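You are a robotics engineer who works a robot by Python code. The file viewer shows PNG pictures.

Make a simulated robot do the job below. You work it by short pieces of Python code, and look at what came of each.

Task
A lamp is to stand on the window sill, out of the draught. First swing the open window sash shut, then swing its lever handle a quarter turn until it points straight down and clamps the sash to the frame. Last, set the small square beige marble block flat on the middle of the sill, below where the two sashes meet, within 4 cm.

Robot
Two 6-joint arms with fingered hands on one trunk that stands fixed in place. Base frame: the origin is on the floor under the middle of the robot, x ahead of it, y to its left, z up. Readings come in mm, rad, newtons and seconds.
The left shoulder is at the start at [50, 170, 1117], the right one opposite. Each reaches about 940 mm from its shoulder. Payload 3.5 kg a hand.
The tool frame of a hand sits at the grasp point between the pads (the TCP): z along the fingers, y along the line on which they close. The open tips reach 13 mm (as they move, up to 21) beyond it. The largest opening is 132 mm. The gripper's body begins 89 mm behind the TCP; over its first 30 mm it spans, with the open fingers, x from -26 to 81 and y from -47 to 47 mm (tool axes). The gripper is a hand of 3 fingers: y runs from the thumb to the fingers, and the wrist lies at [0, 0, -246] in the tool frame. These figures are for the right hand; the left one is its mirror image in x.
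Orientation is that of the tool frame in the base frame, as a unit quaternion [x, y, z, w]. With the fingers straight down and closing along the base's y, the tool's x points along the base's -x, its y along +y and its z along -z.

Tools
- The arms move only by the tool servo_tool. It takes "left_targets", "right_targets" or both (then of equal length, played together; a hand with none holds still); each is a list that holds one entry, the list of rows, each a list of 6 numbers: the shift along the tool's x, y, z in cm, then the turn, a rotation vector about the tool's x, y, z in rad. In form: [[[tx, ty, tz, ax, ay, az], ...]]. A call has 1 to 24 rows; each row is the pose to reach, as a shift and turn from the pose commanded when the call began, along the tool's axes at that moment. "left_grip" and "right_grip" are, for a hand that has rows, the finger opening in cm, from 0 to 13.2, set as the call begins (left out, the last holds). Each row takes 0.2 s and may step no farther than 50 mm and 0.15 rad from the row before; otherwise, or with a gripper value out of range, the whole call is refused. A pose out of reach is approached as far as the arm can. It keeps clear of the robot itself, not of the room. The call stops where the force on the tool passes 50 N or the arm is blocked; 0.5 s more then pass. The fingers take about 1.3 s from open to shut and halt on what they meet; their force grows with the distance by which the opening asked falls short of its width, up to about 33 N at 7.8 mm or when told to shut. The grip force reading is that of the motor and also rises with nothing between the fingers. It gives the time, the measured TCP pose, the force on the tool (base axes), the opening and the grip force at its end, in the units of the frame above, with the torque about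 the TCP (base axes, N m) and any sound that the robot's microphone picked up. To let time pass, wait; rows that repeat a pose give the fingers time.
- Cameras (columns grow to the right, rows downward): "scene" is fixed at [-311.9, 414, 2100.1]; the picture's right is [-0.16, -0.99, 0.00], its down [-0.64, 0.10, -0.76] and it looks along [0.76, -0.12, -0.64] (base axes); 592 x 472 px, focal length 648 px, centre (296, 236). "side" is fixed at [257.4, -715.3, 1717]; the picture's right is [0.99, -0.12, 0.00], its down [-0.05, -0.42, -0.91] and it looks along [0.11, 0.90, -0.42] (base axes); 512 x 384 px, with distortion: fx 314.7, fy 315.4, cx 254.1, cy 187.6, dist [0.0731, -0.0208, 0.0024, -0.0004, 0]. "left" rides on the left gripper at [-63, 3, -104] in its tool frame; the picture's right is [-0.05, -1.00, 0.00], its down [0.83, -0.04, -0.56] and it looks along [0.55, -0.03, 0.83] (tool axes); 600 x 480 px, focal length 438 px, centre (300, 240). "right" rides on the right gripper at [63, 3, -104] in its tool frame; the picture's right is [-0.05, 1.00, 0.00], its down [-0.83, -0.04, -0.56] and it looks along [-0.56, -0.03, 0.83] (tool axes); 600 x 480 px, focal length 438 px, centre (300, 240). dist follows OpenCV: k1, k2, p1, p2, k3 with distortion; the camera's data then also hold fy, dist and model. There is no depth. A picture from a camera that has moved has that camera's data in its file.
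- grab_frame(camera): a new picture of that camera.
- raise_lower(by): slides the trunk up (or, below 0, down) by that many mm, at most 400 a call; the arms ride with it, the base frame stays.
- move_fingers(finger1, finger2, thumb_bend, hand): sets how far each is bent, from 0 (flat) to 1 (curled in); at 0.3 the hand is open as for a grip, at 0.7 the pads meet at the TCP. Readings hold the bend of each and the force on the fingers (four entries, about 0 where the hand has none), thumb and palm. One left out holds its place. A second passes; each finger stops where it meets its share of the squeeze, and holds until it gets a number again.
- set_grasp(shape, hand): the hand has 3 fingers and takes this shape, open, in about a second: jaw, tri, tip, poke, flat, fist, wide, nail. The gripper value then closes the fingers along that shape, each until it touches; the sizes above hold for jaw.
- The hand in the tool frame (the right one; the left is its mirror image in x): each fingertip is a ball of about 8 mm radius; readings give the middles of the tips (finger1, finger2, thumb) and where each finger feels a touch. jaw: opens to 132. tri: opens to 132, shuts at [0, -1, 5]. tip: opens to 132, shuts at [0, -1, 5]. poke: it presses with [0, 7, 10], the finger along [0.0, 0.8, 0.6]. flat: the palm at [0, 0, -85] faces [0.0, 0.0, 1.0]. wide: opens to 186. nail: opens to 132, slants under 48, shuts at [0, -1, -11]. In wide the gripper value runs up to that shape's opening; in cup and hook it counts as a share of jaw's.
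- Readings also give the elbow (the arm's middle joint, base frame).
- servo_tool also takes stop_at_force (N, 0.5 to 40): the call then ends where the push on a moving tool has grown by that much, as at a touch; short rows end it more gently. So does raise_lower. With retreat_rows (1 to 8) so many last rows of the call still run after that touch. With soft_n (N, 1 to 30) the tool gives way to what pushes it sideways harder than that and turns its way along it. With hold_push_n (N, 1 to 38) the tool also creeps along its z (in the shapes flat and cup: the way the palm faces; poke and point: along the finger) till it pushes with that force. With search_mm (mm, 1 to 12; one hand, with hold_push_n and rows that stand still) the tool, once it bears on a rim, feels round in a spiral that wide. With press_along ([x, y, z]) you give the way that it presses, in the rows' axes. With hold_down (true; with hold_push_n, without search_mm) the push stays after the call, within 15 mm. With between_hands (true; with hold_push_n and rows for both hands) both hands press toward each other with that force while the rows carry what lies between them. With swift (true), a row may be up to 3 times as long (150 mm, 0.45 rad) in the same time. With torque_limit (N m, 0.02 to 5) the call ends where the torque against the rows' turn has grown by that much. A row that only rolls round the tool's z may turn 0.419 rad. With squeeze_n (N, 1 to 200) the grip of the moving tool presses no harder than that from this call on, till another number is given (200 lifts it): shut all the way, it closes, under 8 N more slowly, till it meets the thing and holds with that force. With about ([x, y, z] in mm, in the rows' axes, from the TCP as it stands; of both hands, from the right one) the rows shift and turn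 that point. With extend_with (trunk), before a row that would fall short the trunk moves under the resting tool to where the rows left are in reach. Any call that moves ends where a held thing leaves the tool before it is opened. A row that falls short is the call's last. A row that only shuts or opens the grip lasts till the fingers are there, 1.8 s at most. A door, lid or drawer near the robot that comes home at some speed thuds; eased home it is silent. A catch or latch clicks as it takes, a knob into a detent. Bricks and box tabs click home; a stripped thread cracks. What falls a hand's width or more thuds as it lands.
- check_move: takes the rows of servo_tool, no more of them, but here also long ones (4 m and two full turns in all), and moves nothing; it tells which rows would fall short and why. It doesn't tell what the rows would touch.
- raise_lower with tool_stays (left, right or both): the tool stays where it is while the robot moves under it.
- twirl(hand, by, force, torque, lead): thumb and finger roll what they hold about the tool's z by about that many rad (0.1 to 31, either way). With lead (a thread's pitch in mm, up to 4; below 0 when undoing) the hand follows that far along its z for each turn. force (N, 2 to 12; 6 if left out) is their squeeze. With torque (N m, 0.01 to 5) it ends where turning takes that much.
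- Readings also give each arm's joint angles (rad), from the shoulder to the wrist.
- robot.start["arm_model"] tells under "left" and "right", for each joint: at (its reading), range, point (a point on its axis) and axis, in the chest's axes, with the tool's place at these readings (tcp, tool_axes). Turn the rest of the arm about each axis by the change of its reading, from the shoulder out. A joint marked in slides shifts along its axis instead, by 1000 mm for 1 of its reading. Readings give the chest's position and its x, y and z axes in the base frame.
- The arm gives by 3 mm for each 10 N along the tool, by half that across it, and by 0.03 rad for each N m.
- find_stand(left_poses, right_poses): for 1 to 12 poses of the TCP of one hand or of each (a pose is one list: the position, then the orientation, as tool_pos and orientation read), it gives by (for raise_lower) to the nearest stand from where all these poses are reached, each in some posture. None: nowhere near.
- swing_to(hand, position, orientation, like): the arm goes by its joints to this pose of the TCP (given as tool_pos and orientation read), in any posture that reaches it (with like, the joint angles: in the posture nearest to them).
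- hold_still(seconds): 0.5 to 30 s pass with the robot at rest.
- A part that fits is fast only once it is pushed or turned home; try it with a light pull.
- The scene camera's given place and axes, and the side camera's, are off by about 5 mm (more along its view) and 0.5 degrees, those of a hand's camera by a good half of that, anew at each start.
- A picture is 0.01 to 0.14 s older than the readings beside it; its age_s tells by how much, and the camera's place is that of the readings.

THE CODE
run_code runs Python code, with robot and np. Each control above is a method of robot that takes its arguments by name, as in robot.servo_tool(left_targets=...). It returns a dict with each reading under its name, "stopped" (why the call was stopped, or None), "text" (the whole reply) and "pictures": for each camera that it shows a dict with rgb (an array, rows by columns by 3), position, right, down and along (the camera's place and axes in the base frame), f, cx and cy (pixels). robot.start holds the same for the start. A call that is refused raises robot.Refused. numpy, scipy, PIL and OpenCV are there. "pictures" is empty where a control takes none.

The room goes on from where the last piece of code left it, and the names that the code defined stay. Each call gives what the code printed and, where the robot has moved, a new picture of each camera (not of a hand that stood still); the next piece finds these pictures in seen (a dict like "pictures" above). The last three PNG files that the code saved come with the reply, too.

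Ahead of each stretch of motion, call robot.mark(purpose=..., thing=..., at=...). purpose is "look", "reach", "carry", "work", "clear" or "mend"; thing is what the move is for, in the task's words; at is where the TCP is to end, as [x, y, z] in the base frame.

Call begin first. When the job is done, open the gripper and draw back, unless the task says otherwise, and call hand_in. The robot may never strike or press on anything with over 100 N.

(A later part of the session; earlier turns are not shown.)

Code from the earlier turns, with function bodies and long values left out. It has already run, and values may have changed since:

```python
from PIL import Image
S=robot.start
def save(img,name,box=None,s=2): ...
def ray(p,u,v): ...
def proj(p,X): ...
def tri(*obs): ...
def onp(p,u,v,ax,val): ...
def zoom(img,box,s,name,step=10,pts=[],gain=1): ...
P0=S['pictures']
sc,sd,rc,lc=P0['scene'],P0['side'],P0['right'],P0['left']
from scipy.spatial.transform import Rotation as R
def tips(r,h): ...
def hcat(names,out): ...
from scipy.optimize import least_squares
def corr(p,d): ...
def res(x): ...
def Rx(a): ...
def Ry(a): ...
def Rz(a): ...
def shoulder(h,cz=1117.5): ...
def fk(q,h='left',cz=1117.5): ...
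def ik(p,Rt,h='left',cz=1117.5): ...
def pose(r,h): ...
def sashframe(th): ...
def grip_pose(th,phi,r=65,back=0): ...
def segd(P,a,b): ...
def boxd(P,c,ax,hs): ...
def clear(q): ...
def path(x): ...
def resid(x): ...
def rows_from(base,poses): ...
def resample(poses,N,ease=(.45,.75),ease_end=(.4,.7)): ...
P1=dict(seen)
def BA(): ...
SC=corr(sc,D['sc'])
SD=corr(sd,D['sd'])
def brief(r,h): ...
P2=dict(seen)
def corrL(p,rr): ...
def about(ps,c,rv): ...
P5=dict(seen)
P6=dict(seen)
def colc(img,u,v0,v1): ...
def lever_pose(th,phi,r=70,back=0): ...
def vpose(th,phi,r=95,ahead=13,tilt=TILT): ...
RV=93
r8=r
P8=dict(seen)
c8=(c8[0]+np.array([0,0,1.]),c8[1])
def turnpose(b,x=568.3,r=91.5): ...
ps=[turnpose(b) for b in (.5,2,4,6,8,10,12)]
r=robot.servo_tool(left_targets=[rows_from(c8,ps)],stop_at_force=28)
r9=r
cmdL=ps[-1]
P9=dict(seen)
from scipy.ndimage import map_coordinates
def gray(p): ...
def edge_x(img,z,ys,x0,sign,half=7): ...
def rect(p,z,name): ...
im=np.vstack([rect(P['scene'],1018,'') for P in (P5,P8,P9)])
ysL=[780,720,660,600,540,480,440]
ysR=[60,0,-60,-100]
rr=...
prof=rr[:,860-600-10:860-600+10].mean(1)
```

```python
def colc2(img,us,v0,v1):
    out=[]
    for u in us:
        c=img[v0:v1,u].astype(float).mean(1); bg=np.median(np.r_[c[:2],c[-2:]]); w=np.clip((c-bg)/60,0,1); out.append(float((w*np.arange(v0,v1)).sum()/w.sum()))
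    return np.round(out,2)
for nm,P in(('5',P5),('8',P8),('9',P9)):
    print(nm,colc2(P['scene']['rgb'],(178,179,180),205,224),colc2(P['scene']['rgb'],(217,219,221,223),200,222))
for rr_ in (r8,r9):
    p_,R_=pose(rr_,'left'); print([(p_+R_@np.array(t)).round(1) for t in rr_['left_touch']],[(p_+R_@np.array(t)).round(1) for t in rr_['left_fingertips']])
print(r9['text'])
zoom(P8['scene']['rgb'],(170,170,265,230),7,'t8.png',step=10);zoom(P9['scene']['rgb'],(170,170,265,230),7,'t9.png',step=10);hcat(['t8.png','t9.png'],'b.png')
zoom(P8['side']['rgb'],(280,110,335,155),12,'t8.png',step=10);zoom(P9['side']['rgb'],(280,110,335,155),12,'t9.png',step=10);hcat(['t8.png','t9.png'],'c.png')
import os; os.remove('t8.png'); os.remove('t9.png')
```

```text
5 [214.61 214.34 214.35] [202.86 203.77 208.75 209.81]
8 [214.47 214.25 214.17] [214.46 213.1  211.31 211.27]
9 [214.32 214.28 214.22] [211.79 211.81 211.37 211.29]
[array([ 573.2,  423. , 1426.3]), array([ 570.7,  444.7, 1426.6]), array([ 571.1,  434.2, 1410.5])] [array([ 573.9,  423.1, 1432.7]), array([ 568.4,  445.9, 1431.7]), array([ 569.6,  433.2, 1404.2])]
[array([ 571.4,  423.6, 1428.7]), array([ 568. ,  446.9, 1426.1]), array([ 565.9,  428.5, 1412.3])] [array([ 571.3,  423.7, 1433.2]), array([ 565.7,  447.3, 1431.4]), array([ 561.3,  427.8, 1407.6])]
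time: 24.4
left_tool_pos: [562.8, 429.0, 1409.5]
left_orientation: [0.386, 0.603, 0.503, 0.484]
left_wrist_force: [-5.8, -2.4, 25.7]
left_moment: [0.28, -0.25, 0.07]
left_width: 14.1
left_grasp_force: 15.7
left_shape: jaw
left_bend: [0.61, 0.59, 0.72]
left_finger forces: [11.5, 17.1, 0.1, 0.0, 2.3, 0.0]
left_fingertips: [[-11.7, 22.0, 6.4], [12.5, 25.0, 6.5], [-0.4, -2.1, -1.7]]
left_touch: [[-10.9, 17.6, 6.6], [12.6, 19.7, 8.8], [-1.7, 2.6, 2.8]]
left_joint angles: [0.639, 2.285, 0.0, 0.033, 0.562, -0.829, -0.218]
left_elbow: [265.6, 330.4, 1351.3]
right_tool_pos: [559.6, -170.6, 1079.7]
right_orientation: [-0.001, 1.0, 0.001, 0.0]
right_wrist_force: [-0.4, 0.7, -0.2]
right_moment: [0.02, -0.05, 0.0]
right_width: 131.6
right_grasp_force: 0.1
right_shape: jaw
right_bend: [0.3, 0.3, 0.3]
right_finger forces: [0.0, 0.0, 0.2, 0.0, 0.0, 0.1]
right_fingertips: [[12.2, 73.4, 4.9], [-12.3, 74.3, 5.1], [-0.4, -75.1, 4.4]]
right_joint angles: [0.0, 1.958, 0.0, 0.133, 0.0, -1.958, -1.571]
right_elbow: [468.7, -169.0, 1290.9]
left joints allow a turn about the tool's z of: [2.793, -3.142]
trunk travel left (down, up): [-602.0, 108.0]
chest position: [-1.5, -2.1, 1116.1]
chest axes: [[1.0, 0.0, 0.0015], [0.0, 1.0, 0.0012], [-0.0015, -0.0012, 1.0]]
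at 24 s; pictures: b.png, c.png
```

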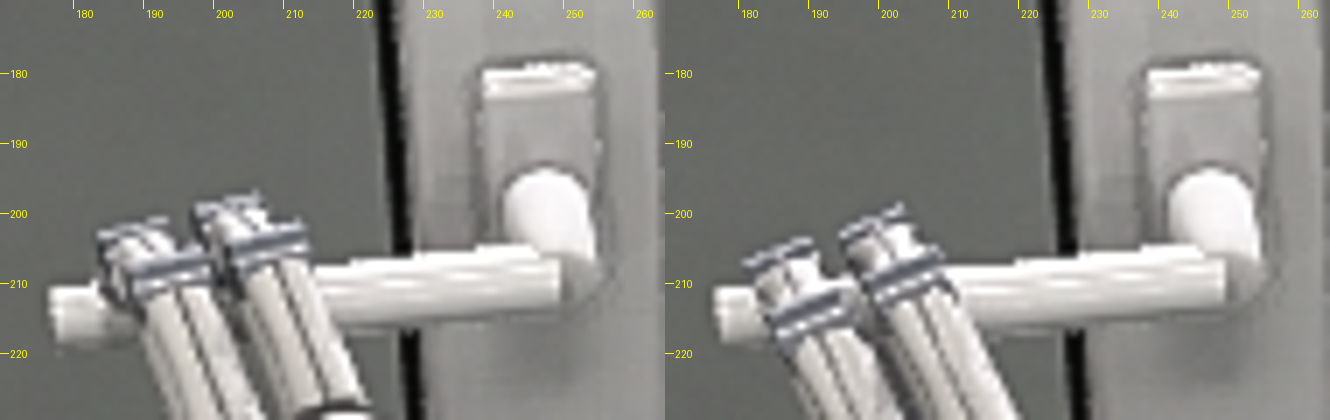

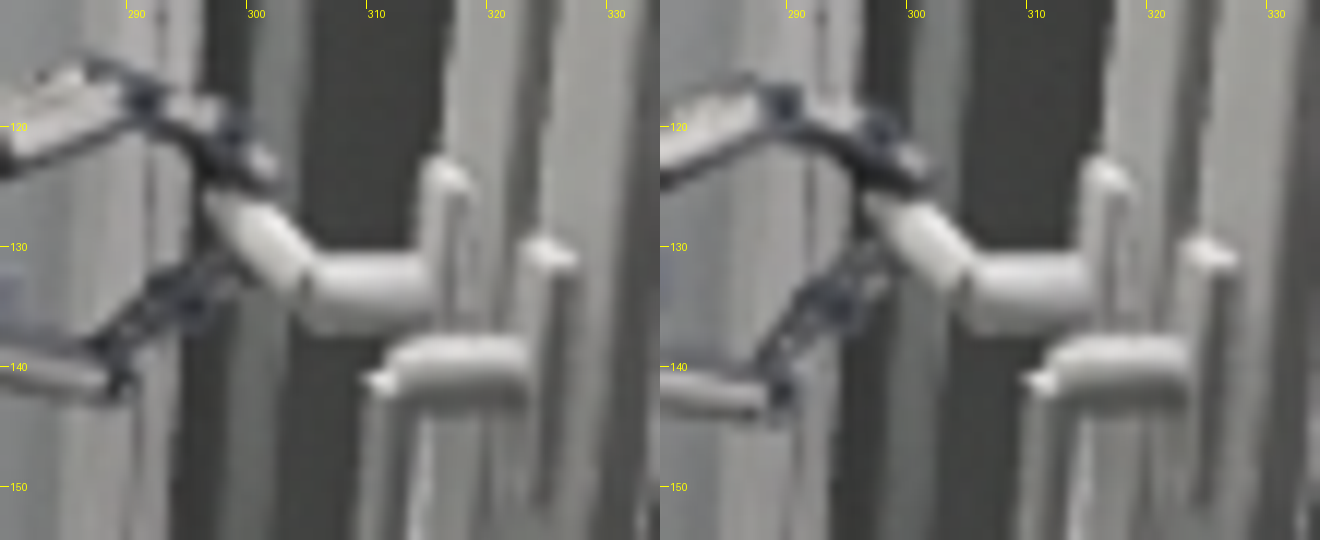

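```python
c9=cmdL
endp=np.array([573.,435.,1380.]); endR=turnpose(15)[1]
ps=resample([c9,(endp,endR)],7,ease=(),ease_end=())
r=robot.servo_tool(left_targets=[rows_from(c9,ps)],stop_at_force=12)
brief(r,'left'); r10=r; cmdL=ps[-1]
p_,R_=pose(r,'left'); print([(p_+R_@np.array(t)).round(1) for t in r['left_fingertips']])
```

```text
step share 0.05
t 26.4 stopped None {'tool_pos': [562.7, 430.0, 1393.9], 'orientation': [0.376, 0.613, 0.489, 0.494], 'wrist_force': [-10.9, -6.9, 29.9], 'moment': [0.35, -0.43, 0.05], 'width': 15.0, 'grasp_force': 17.8, 'shape': 'jaw', 'bend': [0.6, 0.59, 0.72], 'finger forces': [14.8, 17.3, 0.0, 0.0, 1.7, 0.0], 'fingertips': [[-11.8, 23.9, 6.5], [12.5, 25.0, 6.5], [-0.3, 0.0, -2.7]], 'touch': [[-11.5, 18.4, 6.7], [10.3, 21.2, 9.5], [-2.1, 6.2, 2.9]], 'joint angles': [0.639, 2.258, 0.0, 0.026, 0.574, -0.813, -0.192]} [-2.2, -2.5, 1116.2]
   left joints allow a turn about the tool's z of: [2.793, -3.142]
[array([ 571.2,  426.1, 1419.7]), array([ 565.6,  449.3, 1415. ]), array([ 560.1,  429.1, 1394.1])]
at 26 s; pictures: scene, left, side
```

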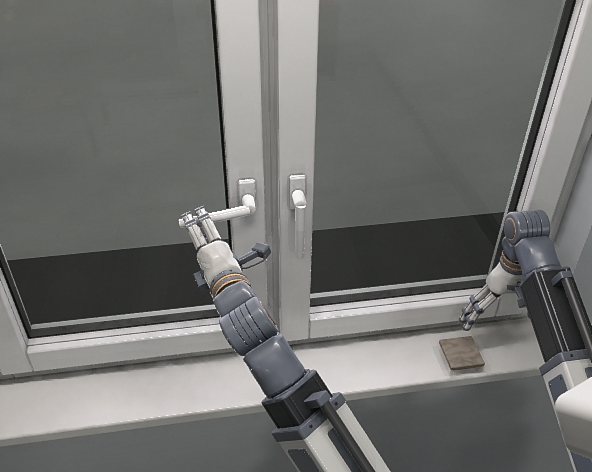

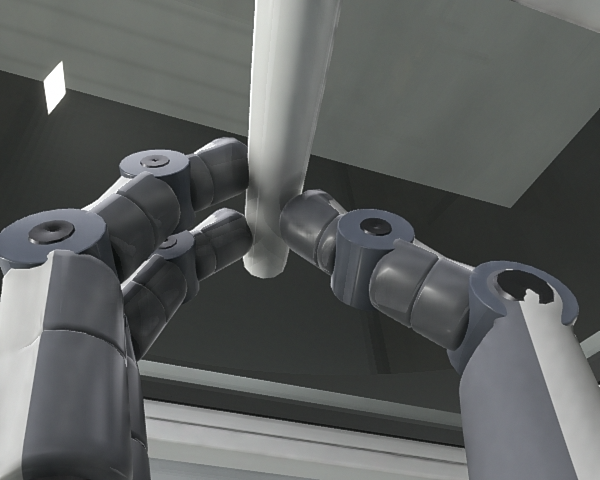

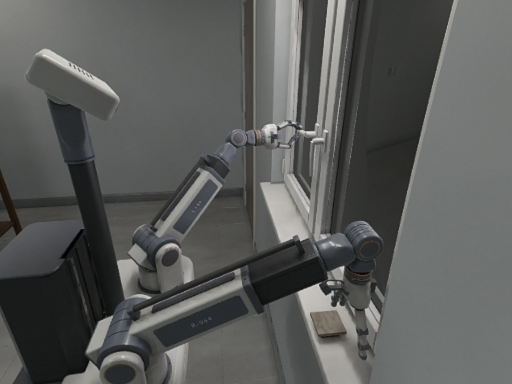

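```python
c10=cmdL
def cturn(d,rad,x,roll,tilt):
    a=np.radians(22+d); ph=np.radians(roll)
    l=np.array([0,np.cos(ph),-np.sin(ph)]); n=np.array([1.,0,0])
    return np.array([x,343.3+rad*np.cos(a),1417-rad*np.sin(a)]),np.c_[l,np.cross(n,l),n]@Ry(np.radians(tilt))
ds=np.array([2,5.5,10,15,20,25,30,35,39.5,43,45])
ps=[cturn(d,np.interp(d,[0,10,80],[98.9,96,91.5]),573.5,15+d-min(d/10,2),np.interp(d,[0,70],[14,17])) for d in ds]
print([ik(*q)[2].round() for q in ps])
r=robot.servo_tool(left_targets=[rows_from(c10,ps)])
brief(r,'left'); r11=r; cmdL=ps[-1]; print(cmdL[0])
def lever_from_tips(r):
    p_,R_=pose(r,'left')
    for t in r['left_fingertips']:
        X=p_+R_@np.array(t); dy,dz=X[1]-343.3,1417-X[2]; rad=np.hypot(dy,dz)
        print(X.round(1),'r',rad.round(1),'angle',np.degrees(np.arctan2(dz,dy)).round(1),'lever if finger',np.degrees(np.arctan2(dz,dy)+np.arcsin(15.3/rad)).round(1))
lever_from_tips(r10);lever_from_tips(r)
```

```text
[np.float64(447.0), np.float64(445.0), np.float64(442.0), np.float64(440.0), np.float64(437.0), np.float64(435.0), np.float64(434.0), np.float64(432.0), np.float64(432.0), np.float64(431.0), np.float64(431.0)]
t 29.0 stopped None {'tool_pos': [564.7, 388.3, 1340.2], 'orientation': [0.164, 0.76, 0.234, 0.584], 'wrist_force': [-12.4, 17.3, 24.2], 'moment': [0.27, -0.31, 0.36], 'width': 15.4, 'grasp_force': 19.3, 'shape': 'jaw', 'bend': [0.6, 0.59, 0.73], 'finger forces': [15.2, 17.1, 0.1, 0.0, 2.5, 0.1], 'fingertips': [[-11.8, 23.9, 6.5], [12.5, 25.0, 6.5], [0.1, 0.5, -3.9]], 'touch': [[-11.2, 18.5, 6.1], [10.9, 20.5, 9.2], [-1.8, 5.5, 2.0]], 'joint angles': [0.562, 2.265, 0.0, 0.009, 0.468, -0.976, 0.613]} [-0.5, 1.7, 1117.0]
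   left joints allow a turn about the tool's z of: [3.491, -2.269]
[ 573.5         379.9310433  1330.70266999]
[ 571.2  426.1 1419.7] r 82.8 angle -1.9 lever if finger 8.8
[ 565.6  449.3 1415. ] r 106.0 angle 1.1 lever if finger 9.4
[ 560.1  429.1 1394.1] r 88.8 angle 15.0 lever if finger 24.9
[ 573.5  403.2 1361.5] r 81.7 angle 42.8 lever if finger 53.6
[ 567.1  416.8 1342.4] r 104.7 angle 45.4 lever if finger 53.8
[ 560.9  388.1 1341.2] r 88.1 angle 59.4 lever if finger 69.4
at 29 s; pictures: scene, right, left, side
```

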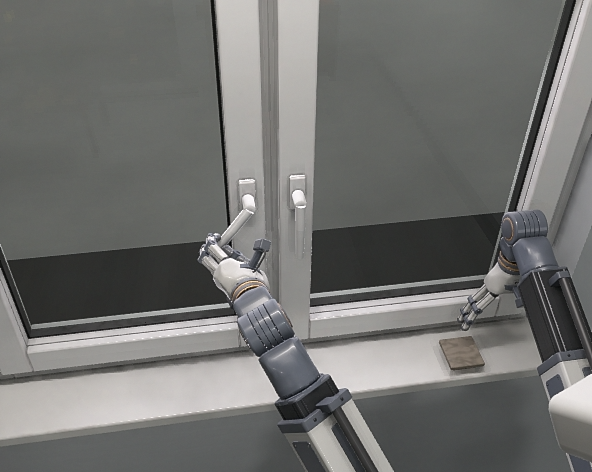

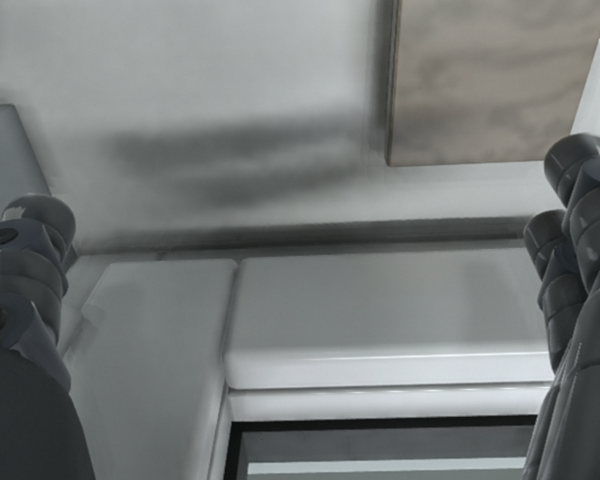

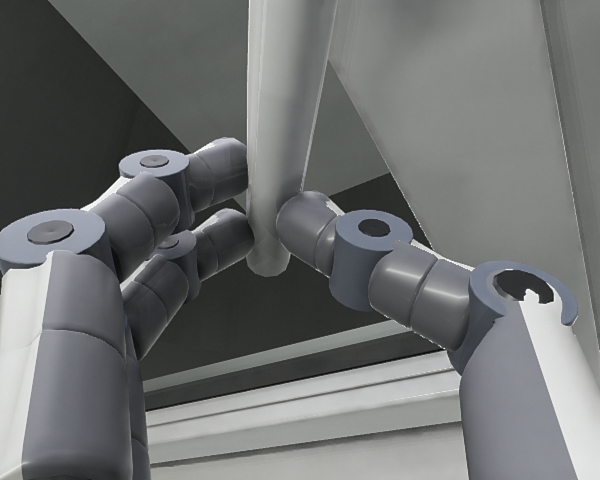

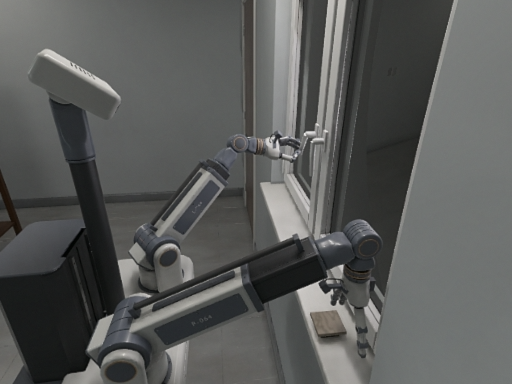

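```python
c11=cmdL
ds=np.array([47.5,52,57,62,67,72,76,79,81,82])
ps=[cturn(d,np.interp(d,[0,10,80],[98.9,96,91.5]),np.interp(d,[45,80],[573.5,572]),13+d-np.interp(d,[45,82],[0,1.5]),np.interp(d,[45,70],[15.93,17.5])) for d in ds]
print([ik(*q)[2].round() for q in ps])
r=robot.servo_tool(left_targets=[rows_from(c11,ps)])
brief(r,'left'); r12=r; cmdL=ps[-1]; print(cmdL[0]); lever_from_tips(r)
```

```text
[np.float64(431.0), np.float64(430.0), np.float64(431.0), np.float64(431.0), np.float64(432.0), np.float64(433.0), np.float64(433.0), np.float64(433.0), np.float64(433.0), np.float64(433.0)]
t 31.4 stopped None {'tool_pos': [564.9, 335.5, 1330.6], 'orientation': [-0.024, 0.806, -0.01, 0.591], 'wrist_force': [-9.7, 30.6, 5.4], 'moment': [0.23, 0.0, 0.39], 'width': 16.0, 'grasp_force': 20.7, 'shape': 'jaw', 'bend': [0.6, 0.59, 0.73], 'finger forces': [16.5, 17.0, 0.0, 0.1, 2.9, 0.0], 'fingertips': [[-12.4, 23.8, 6.3], [12.5, 25.0, 6.5], [0.1, 0.5, -3.9]], 'touch': [[-11.0, 19.1, 6.2], [10.6, 20.9, 9.3], [-1.0, 5.9, 1.9]], 'joint angles': [0.511, 2.302, 0.0, 0.012, 0.524, -1.134, 1.213]} [-0.5, 4.4, 1115.8]
   left joints allow a turn about the tool's z of: [4.189, -1.745]
[ 572.          321.16414655 1328.21794105]
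[ 574.   360.  1339.5] r 79.3 angle 77.9 lever if finger 89.0
[ 566.7  359.9 1315.6] r 102.7 angle 80.7 lever if finger 89.3
[ 561.1  335.9 1331.7] r 85.7 angle 94.9 lever if finger 105.2
at 31 s; pictures: scene, left, side
```

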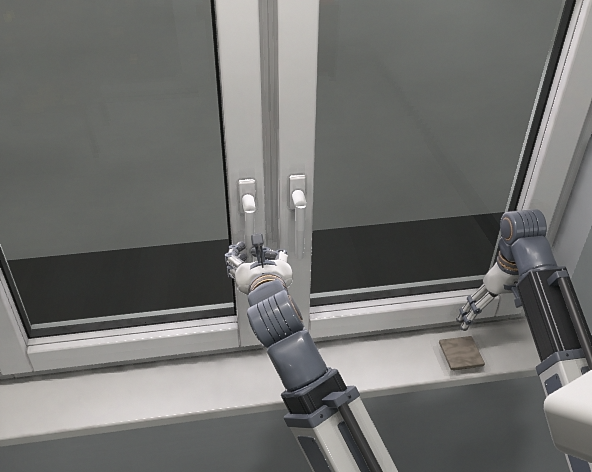

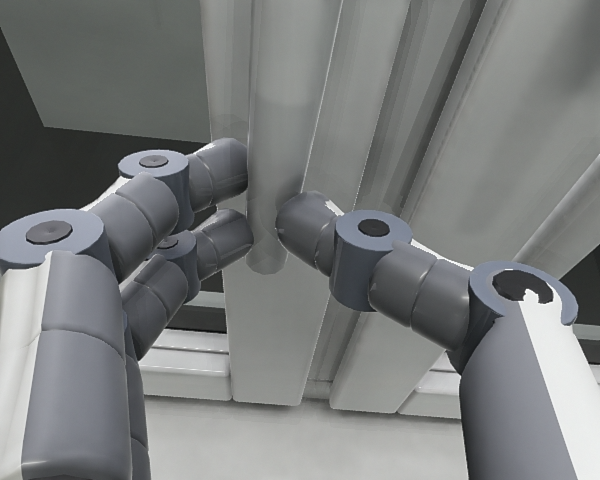

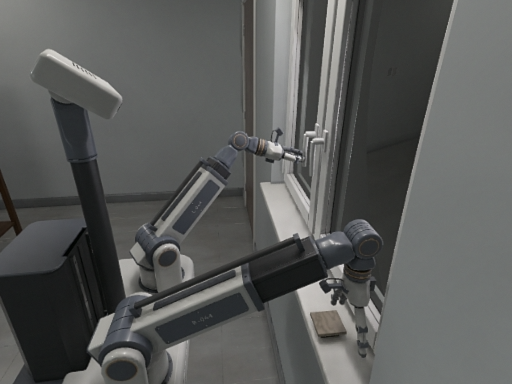

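```python
P12=dict(seen); L12=corrL(P12['left'],r12)
def levpts(b,x=573): return [np.array([x,343.3+k*np.cos(np.radians(b)),1417-k*np.sin(np.radians(b))]) for k in range(0,125,20)]
zoom(P12['scene']['rgb'],(220,170,320,275),9,'a.png',step=10,pts=[proj(SC,X)-.5 for X in levpts(90,568)]+[proj(SC,X-np.array([0,87.8,0]))-.5 for X in levpts(90,568)],gain=1.2)
zoom(P12['left']['rgb'],(150,0,450,440),2,'b.png',step=20,pts=[proj(L12,X)-.5 for X in levpts(90)],gain=1.6)
print([onp(L12,u,v,0,573) for u,v in((296,2),(283,140),(267,262))])
print([onp(L12,u,v,0,615) for u,v in((233,401),(300,405),(331,409),(398,413))])
```

```text
[array([ 573. ,  344.4, 1383.3]), array([ 573. ,  344.8, 1348.6]), array([ 573. ,  347.1, 1293.2])]
[array([ 615. ,  372.3, 1011.4]), array([ 615. ,  310.7, 1014.3]), array([ 615. ,  281.2, 1009.7]), array([ 615. ,  218.6, 1012.6])]
at 31 s; pictures: a.png, b.png
```

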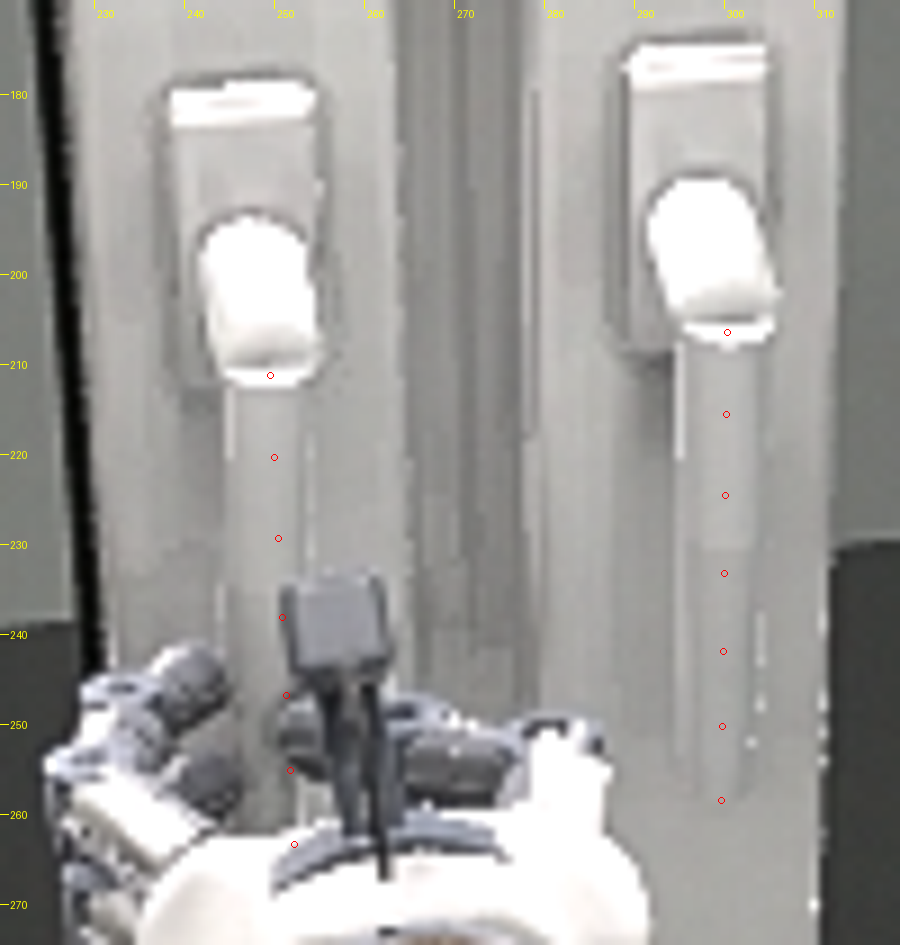

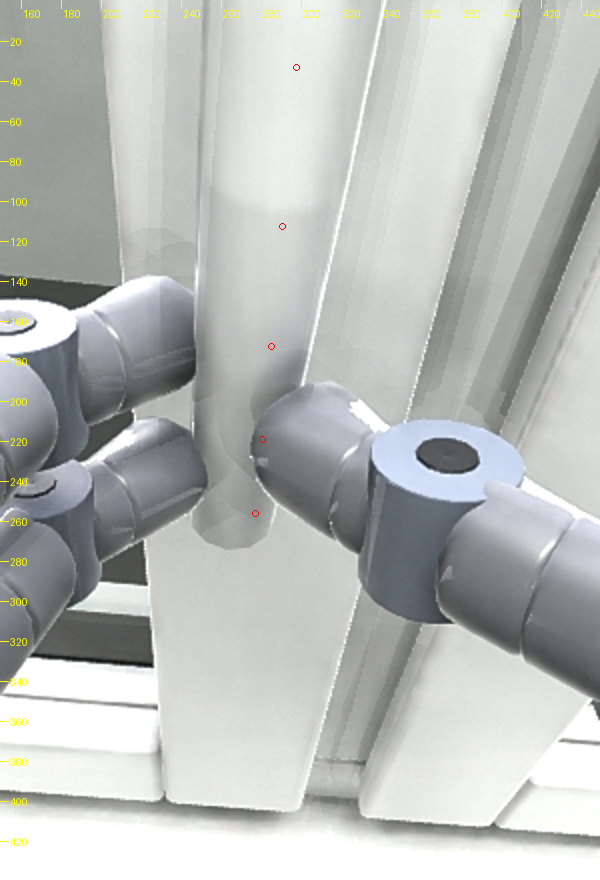

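```python
c12=cmdL
ps=[cturn(d,91.5,572,13+d-1.5,17.5) for d in (83.2,84.4)]
r=robot.servo_tool(left_targets=[rows_from(c12,ps)])
brief(r,'left'); r13=r; cmdL=ps[-1]; lever_from_tips(r)
```

```text
t 32.1 stopped None {'tool_pos': [564.6, 332.2, 1330.5], 'orientation': [-0.036, 0.805, -0.027, 0.592], 'wrist_force': [-11.8, 30.0, 4.9], 'moment': [0.21, 0.0, 0.43], 'width': 16.0, 'grasp_force': 20.0, 'shape': 'jaw', 'bend': [0.6, 0.59, 0.73], 'finger forces': [16.2, 17.4, 0.0, 0.0, 2.9, 0.1], 'fingertips': [[-12.4, 23.8, 6.3], [12.5, 25.0, 6.5], [0.1, 0.5, -3.9]], 'touch': [[-10.8, 19.0, 5.9], [10.3, 21.2, 8.6], [-2.6, 6.2, 1.6]], 'joint angles': [0.511, 2.302, 0.0, 0.012, 0.539, -1.136, 1.244]} [-0.5, 4.3, 1115.9]
   left joints allow a turn about the tool's z of: [4.189, -1.745]
   heard: thud
[ 573.7  357.  1338.4] r 79.8 angle 80.1 lever if finger 91.2
[ 566.4  356.  1314.5] r 103.3 angle 83.0 lever if finger 91.5
[ 560.8  332.7 1331.5] r 86.1 angle 97.1 lever if finger 107.3
at 32 s; pictures: scene, left, side
```

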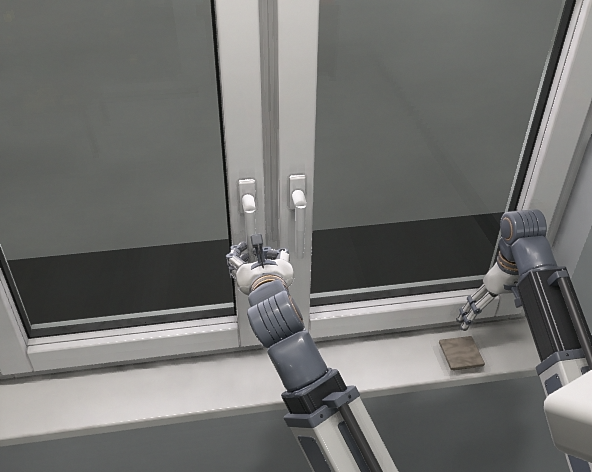

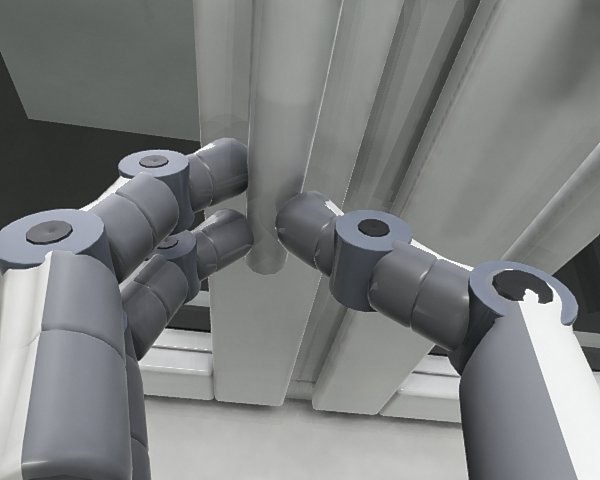

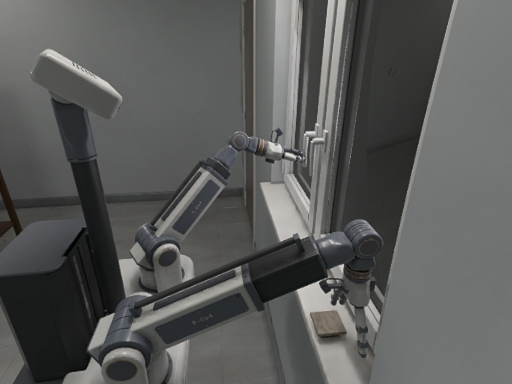

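```python
P13=dict(seen)
L0=corrL(lc,S)
for z in (975,980,985,990,995):
    print('sill edge',z,[onp(SC,u,v,2,z)[:2] for u,v in((.5,439.5),(260,405),(420,384))],[onp(SD,u,v,2,z)[:2] for u,v in((298,292),(325,370))],[onp(L0,u,v,2,z)[:2] for u,v in((70,197),(530,217))])
av=np.mean([P['side']['rgb'].astype(float) for P in (P0,P1,P2,P5,P6,P8,P9,P12,P13)],0)
zoom(av,(295,295,365,355),16,'a.png',step=5,gain=1.5)
av2=np.mean([P['scene']['rgb'].astype(float) for P in (P0,P1,P2,P5,P6,P8,P9,P12,P13)],0)
zoom(av2,(425,320,500,395),14,'b.png',step=5,gain=1.4)
zoom(P0['right']['rgb'],(340,0,600,260),4,'c.png',step=10,gain=1.4)
```

```text
sill edge 975 [array([491.9, 858.2]), array([492.5, 348.7]), array([492.2,   8.2])] [array([494.3,  59.1]), array([ 495. , -203.3])] [array([488.9, 313.6]), array([489.6,  18. ])]
sill edge 980 [array([488.3, 856.2]), array([488.9, 349. ]), array([488.6,  10. ])] [array([492.7,  53.9]), array([ 493.4, -206.7])] [array([491.7, 310.8]), array([492.4,  21.2])]
sill edge 985 [array([484.8, 854.2]), array([485.3, 349.3]), array([485. ,  11.7])] [array([491.1,  48.7]), array([ 491.8, -210.1])] [array([494.4, 308. ]), array([495.1,  24.3])]
sill edge 990 [array([481.2, 852.2]), array([481.7, 349.5]), array([481.5,  13.5])] [array([489.5,  43.5]), array([ 490.2, -213.5])] [array([497.2, 305.1]), array([497.9,  27.5])]
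sill edge 995 [array([477.6, 850.2]), array([478.2, 349.8]), array([477.9,  15.3])] [array([487.9,  38.3]), array([ 488.6, -216.9])] [array([500. , 302.3]), array([500.7,  30.7])]
at 32 s; pictures: a.png, b.png, c.png
```

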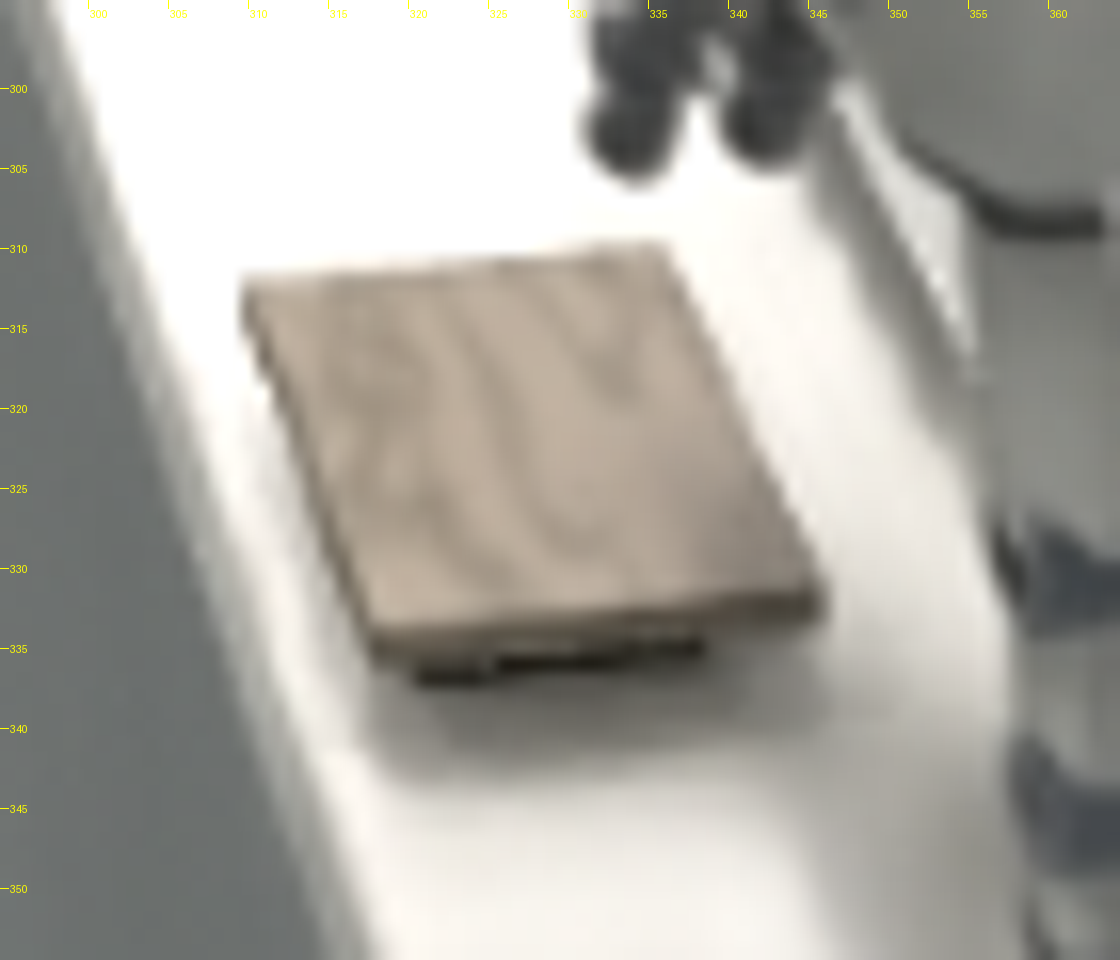

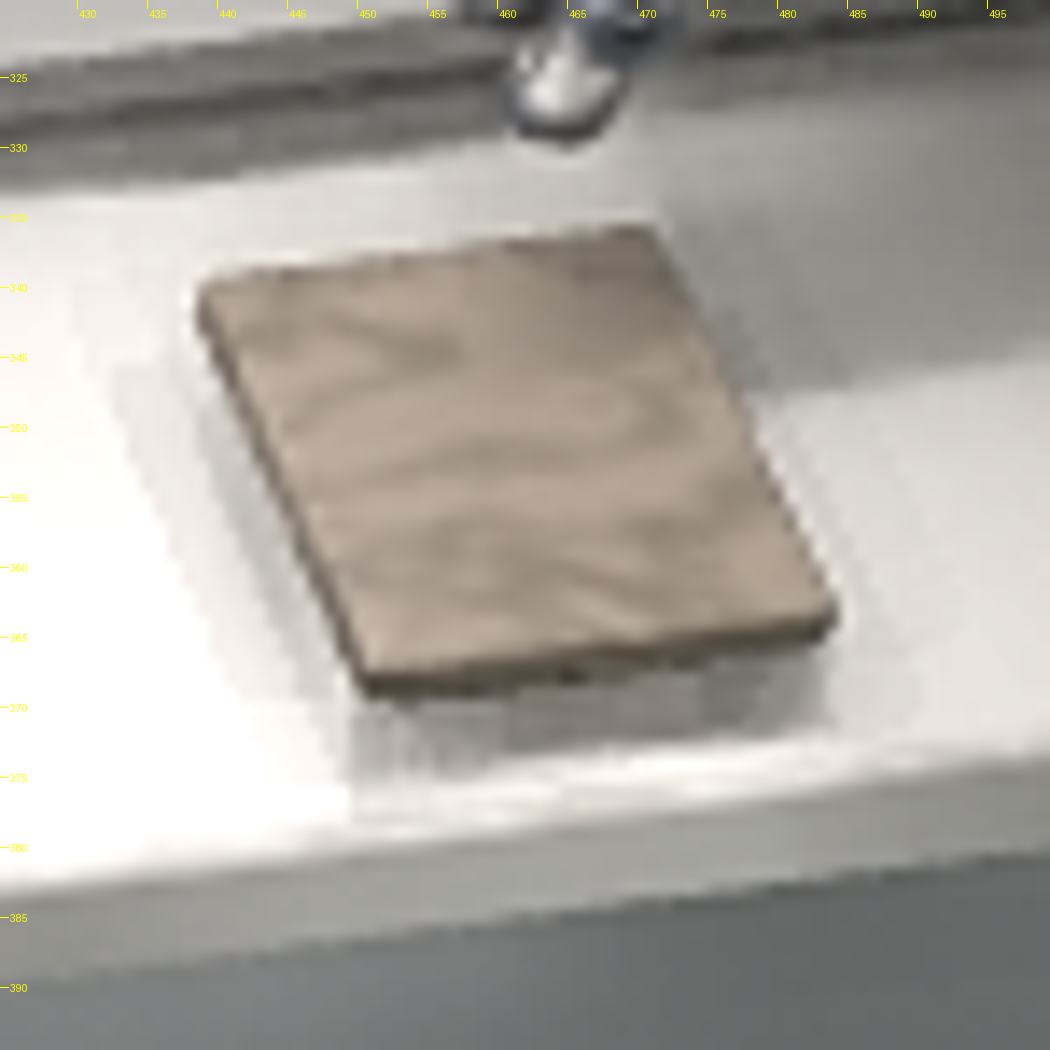

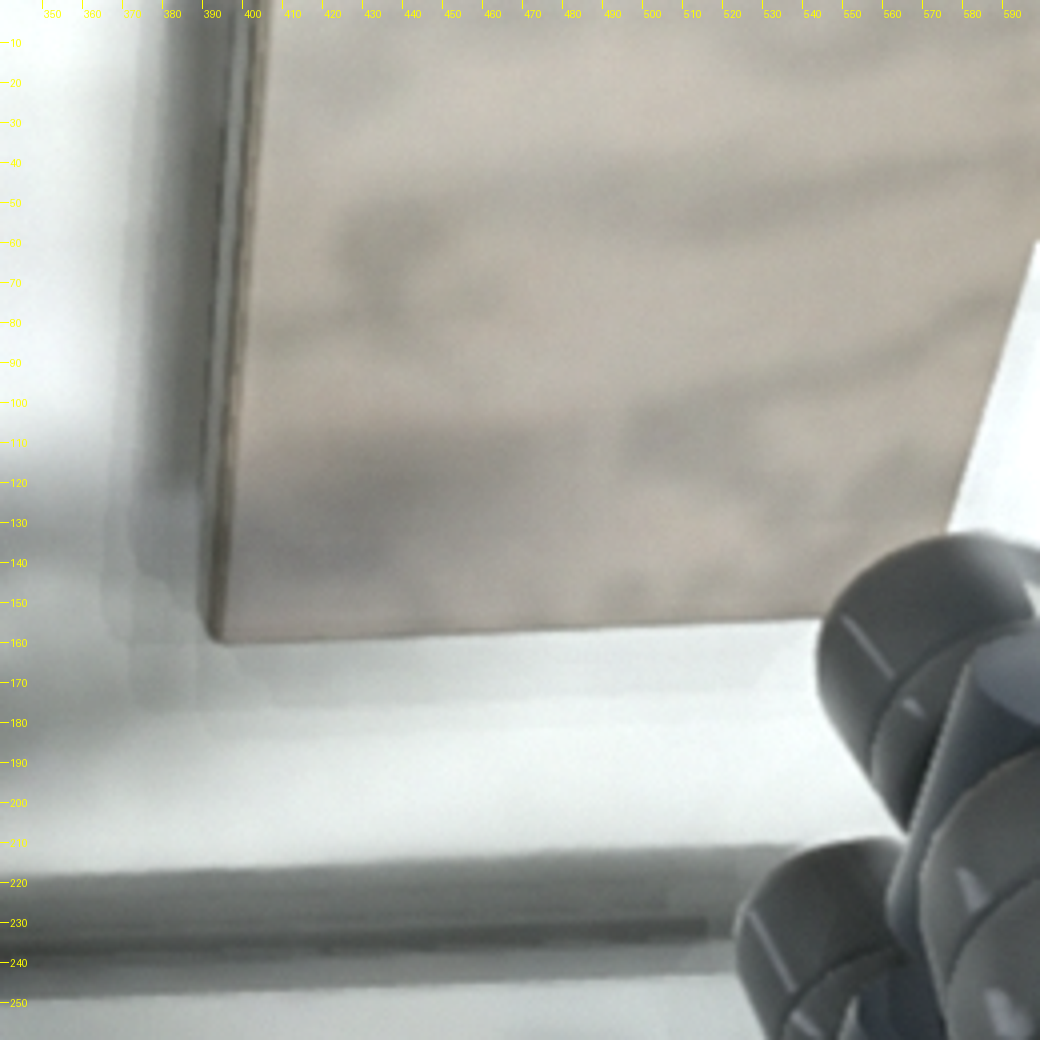

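```python
def footfit(x):
    s,z=x; return np.r_[proj(SD,(536.5-s,-94.5-s,z))-.5-(320.3,337.6),proj(SD,(536.5+s,-94.5-s,z))-.5-(338.5,335.7)]
f=least_squares(footfit,[28,985]); print('foot half, z',f.x,f.fun)
c13=cmdL; Rr=cturn(0,0,0,90,17.5)[1]
way=[((563,340,1331),Rr),((548,347,1338),Rr),((523,361,1348),Rr),((497,387,1352),Rr),((476,418,1350),Rr),((463,443,1347),Rr),((458,453,1345),Rr)]
ps=[(np.array(a,float),b) for a,b in way]
print([ik(*q).round(2) for q in ps])
rows=rows_from(c13,ps); c=robot.check_move(left_targets=[rows]); print(c['text'])
if 'every row' in c['text']:
    robot.mark(purpose='clear',thing='lever handle',at=[458.,453.,1345.])
    r=robot.servo_tool(left_targets=[rows],left_grip=6.0)
    brief(r,'left'); r14=r
```

```text
foot half, z [ 25.54040746 981.44612297] [-0.08163517 -0.1068054  -0.01835285  0.09562042]
[array([  0.55,   2.29, 434.72,   0.58,  -1.15,   1.12]), array([  0.6 ,   2.32, 432.9 ,   0.62,  -1.19,   1.11]), array([  0.68,   2.35, 431.36,   0.68,  -1.25,   1.08]), array([  0.8 ,   2.36, 433.02,   0.79,  -1.32,   1.02]), array([  0.92,   2.35, 438.53,   0.88,  -1.37,   0.95]), array([  1.  ,   2.32, 445.84,   0.95,  -1.39,   0.9 ]), array([  1.02,   2.31, 448.77,   0.97,  -1.41,   0.87])]
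every row is in reach
left fingertips at the last pose, as now bent (base frame): [[467.0, 478.0, 1354.0], [460.0, 479.0, 1331.0], [453.0, 455.0, 1345.0]]
t 34.0 stopped None {'tool_pos': [456.9, 453.8, 1343.8], 'orientation': [0.003, 0.806, -0.001, 0.592], 'wrist_force': [0.4, 0.2, 0.5], 'moment': [0.0, -0.01, 0.0], 'width': 60.2, 'grasp_force': 0.0, 'shape': 'jaw', 'bend': [0.51, 0.51, 0.52], 'finger forces': [0.0, 0.0, 0.1, 0.0, 0.1, 0.1], 'fingertips': [[-12.1, 38.4, 6.3], [12.2, 38.9, 4.0], [-0.3, -39.1, 4.2]], 'joint angles': [1.03, 2.307, 0.0, 0.028, 0.981, -1.41, 0.869]} [1.0, -0.6, 1116.7]
   left joints allow a turn about the tool's z of: [3.84, -2.094]
at 34 s; pictures: scene, left, side
```

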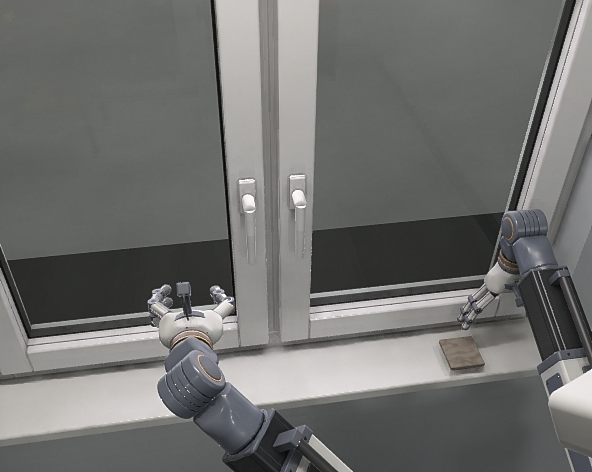

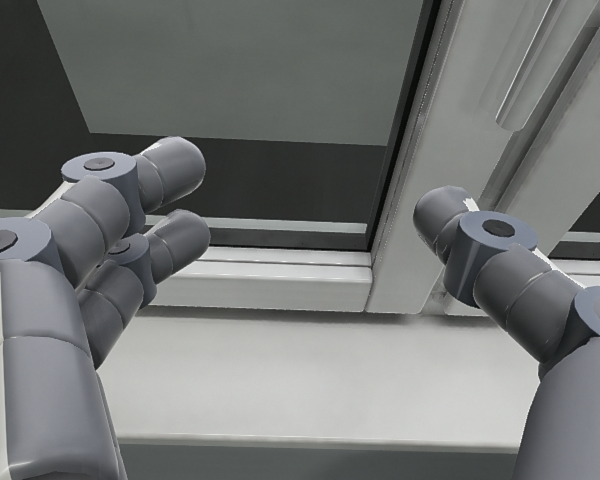

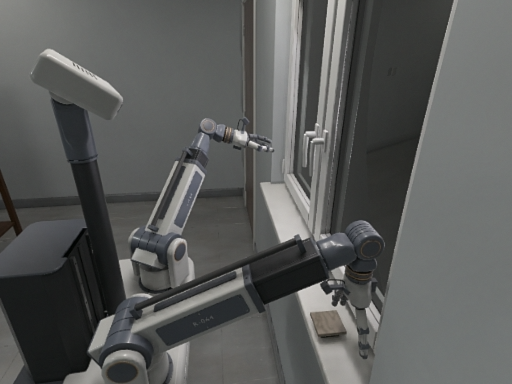

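```python
P14=dict(seen)
zoom(P14['scene']['rgb'],(220,170,320,275),8,'a.png',step=10,pts=[proj(SC,X)-.5 for X in levpts(90,568)]+[proj(SC,X-np.array([0,87.8,0]))-.5 for X in levpts(90,568)],gain=1.2)
a=np.radians(13); RB=np.c_[[-np.cos(a),0,-np.sin(a)],[0,1,0],[np.sin(a),0,-np.cos(a)]]
gB=np.array([535.4,-94.5,1008.4]); preB=gB-36*RB[:,2]
bR=pose(r14,'right')
tt=np.linspace(0,1,30); from scipy.spatial.transform import Slerp
sl=Slerp([0,1],R.from_matrix([bR[1],RB]))
ctrl=preB-22*RB[:,2]+np.array([4,-8,0])
dense=[((1-t)**2*bR[0]+2*t*(1-t)*ctrl+t*t*preB,sl(t).as_matrix()) for t in tt]
ps=resample(dense,6,ease=(.6,),ease_end=(.5,))
robot.mark(purpose='reach',thing='small square beige marble block',at=[float(v) for v in gB.round()])
r=robot.servo_tool(right_targets=[rows_from(bR,ps)],right_grip=10.5)
brief(r,'right'); r15=r
```

```text
step share 0.39
t 36.2 stopped None {'tool_pos': [526.4, -95.2, 1043.8], 'orientation': [0.001, 0.994, -0.001, 0.112], 'wrist_force': [0.5, 0.3, 0.2], 'moment': [0.01, -0.01, 0.02], 'width': 103.3, 'grasp_force': 0.1, 'shape': 'jaw', 'bend': [0.38, 0.38, 0.39], 'finger forces': [0.0, 0.0, 0.0, 0.1, 0.0, 0.0], 'fingertips': [[11.6, 59.9, 5.4], [-12.1, 59.3, 4.6], [0.7, -62.1, 3.8]], 'joint angles': [-0.176, 1.944, 0.0, 0.04, -0.042, -1.721, -1.405]} [0.9, -0.5, 1116.7]
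   right joints allow a turn about the tool's z of: [4.363, -1.571]
at 36 s; pictures: scene, right, side, a.png
```

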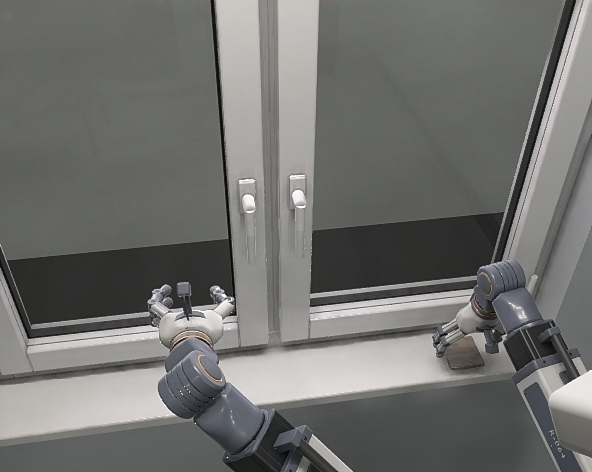

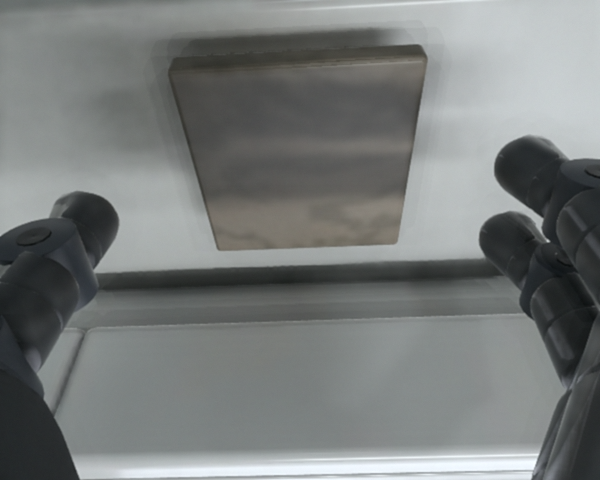

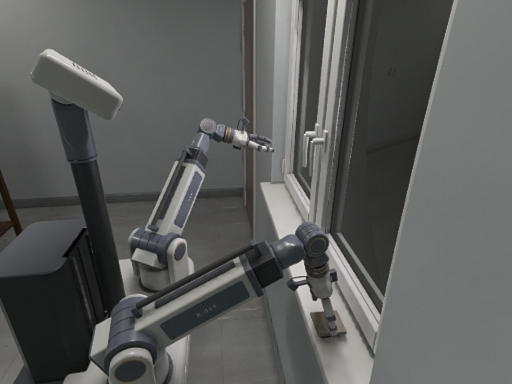

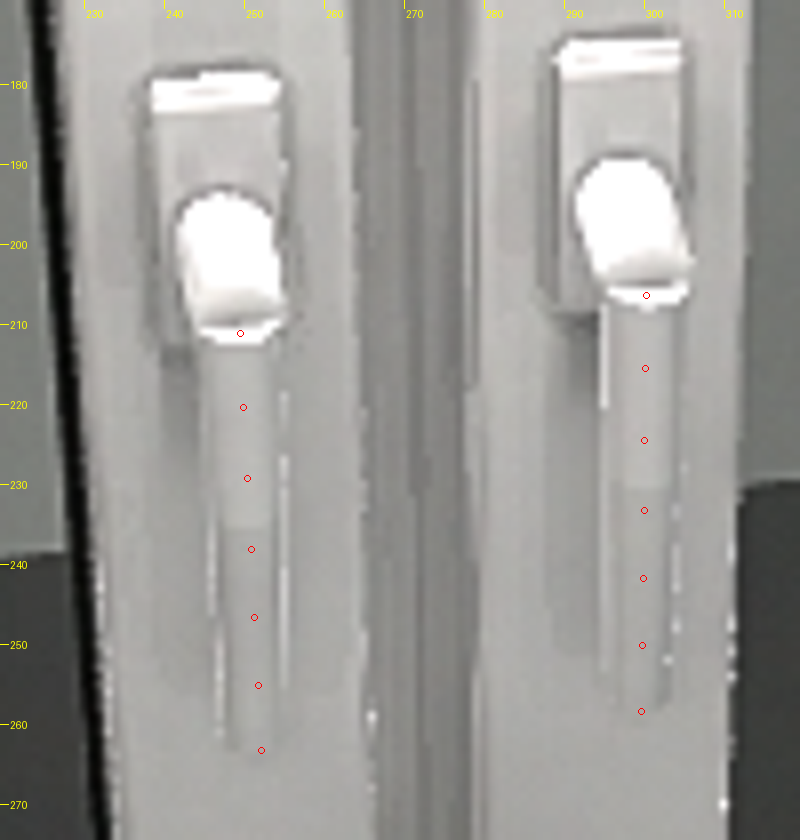

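```python
P15=dict(seen); r15c=P15['right']
T15=tips(r15,'right')
zoom(r15c['rgb'],(150,30,450,270),4,'a.png',step=10,gain=1.6)
zoom(r15c['rgb'],(0,100,600,320),2,'b.png',step=20,gain=2.2,pts=[proj(r15c,X)-.5 for X in T15])
```

```text
at 36 s; pictures: a.png, b.png
```

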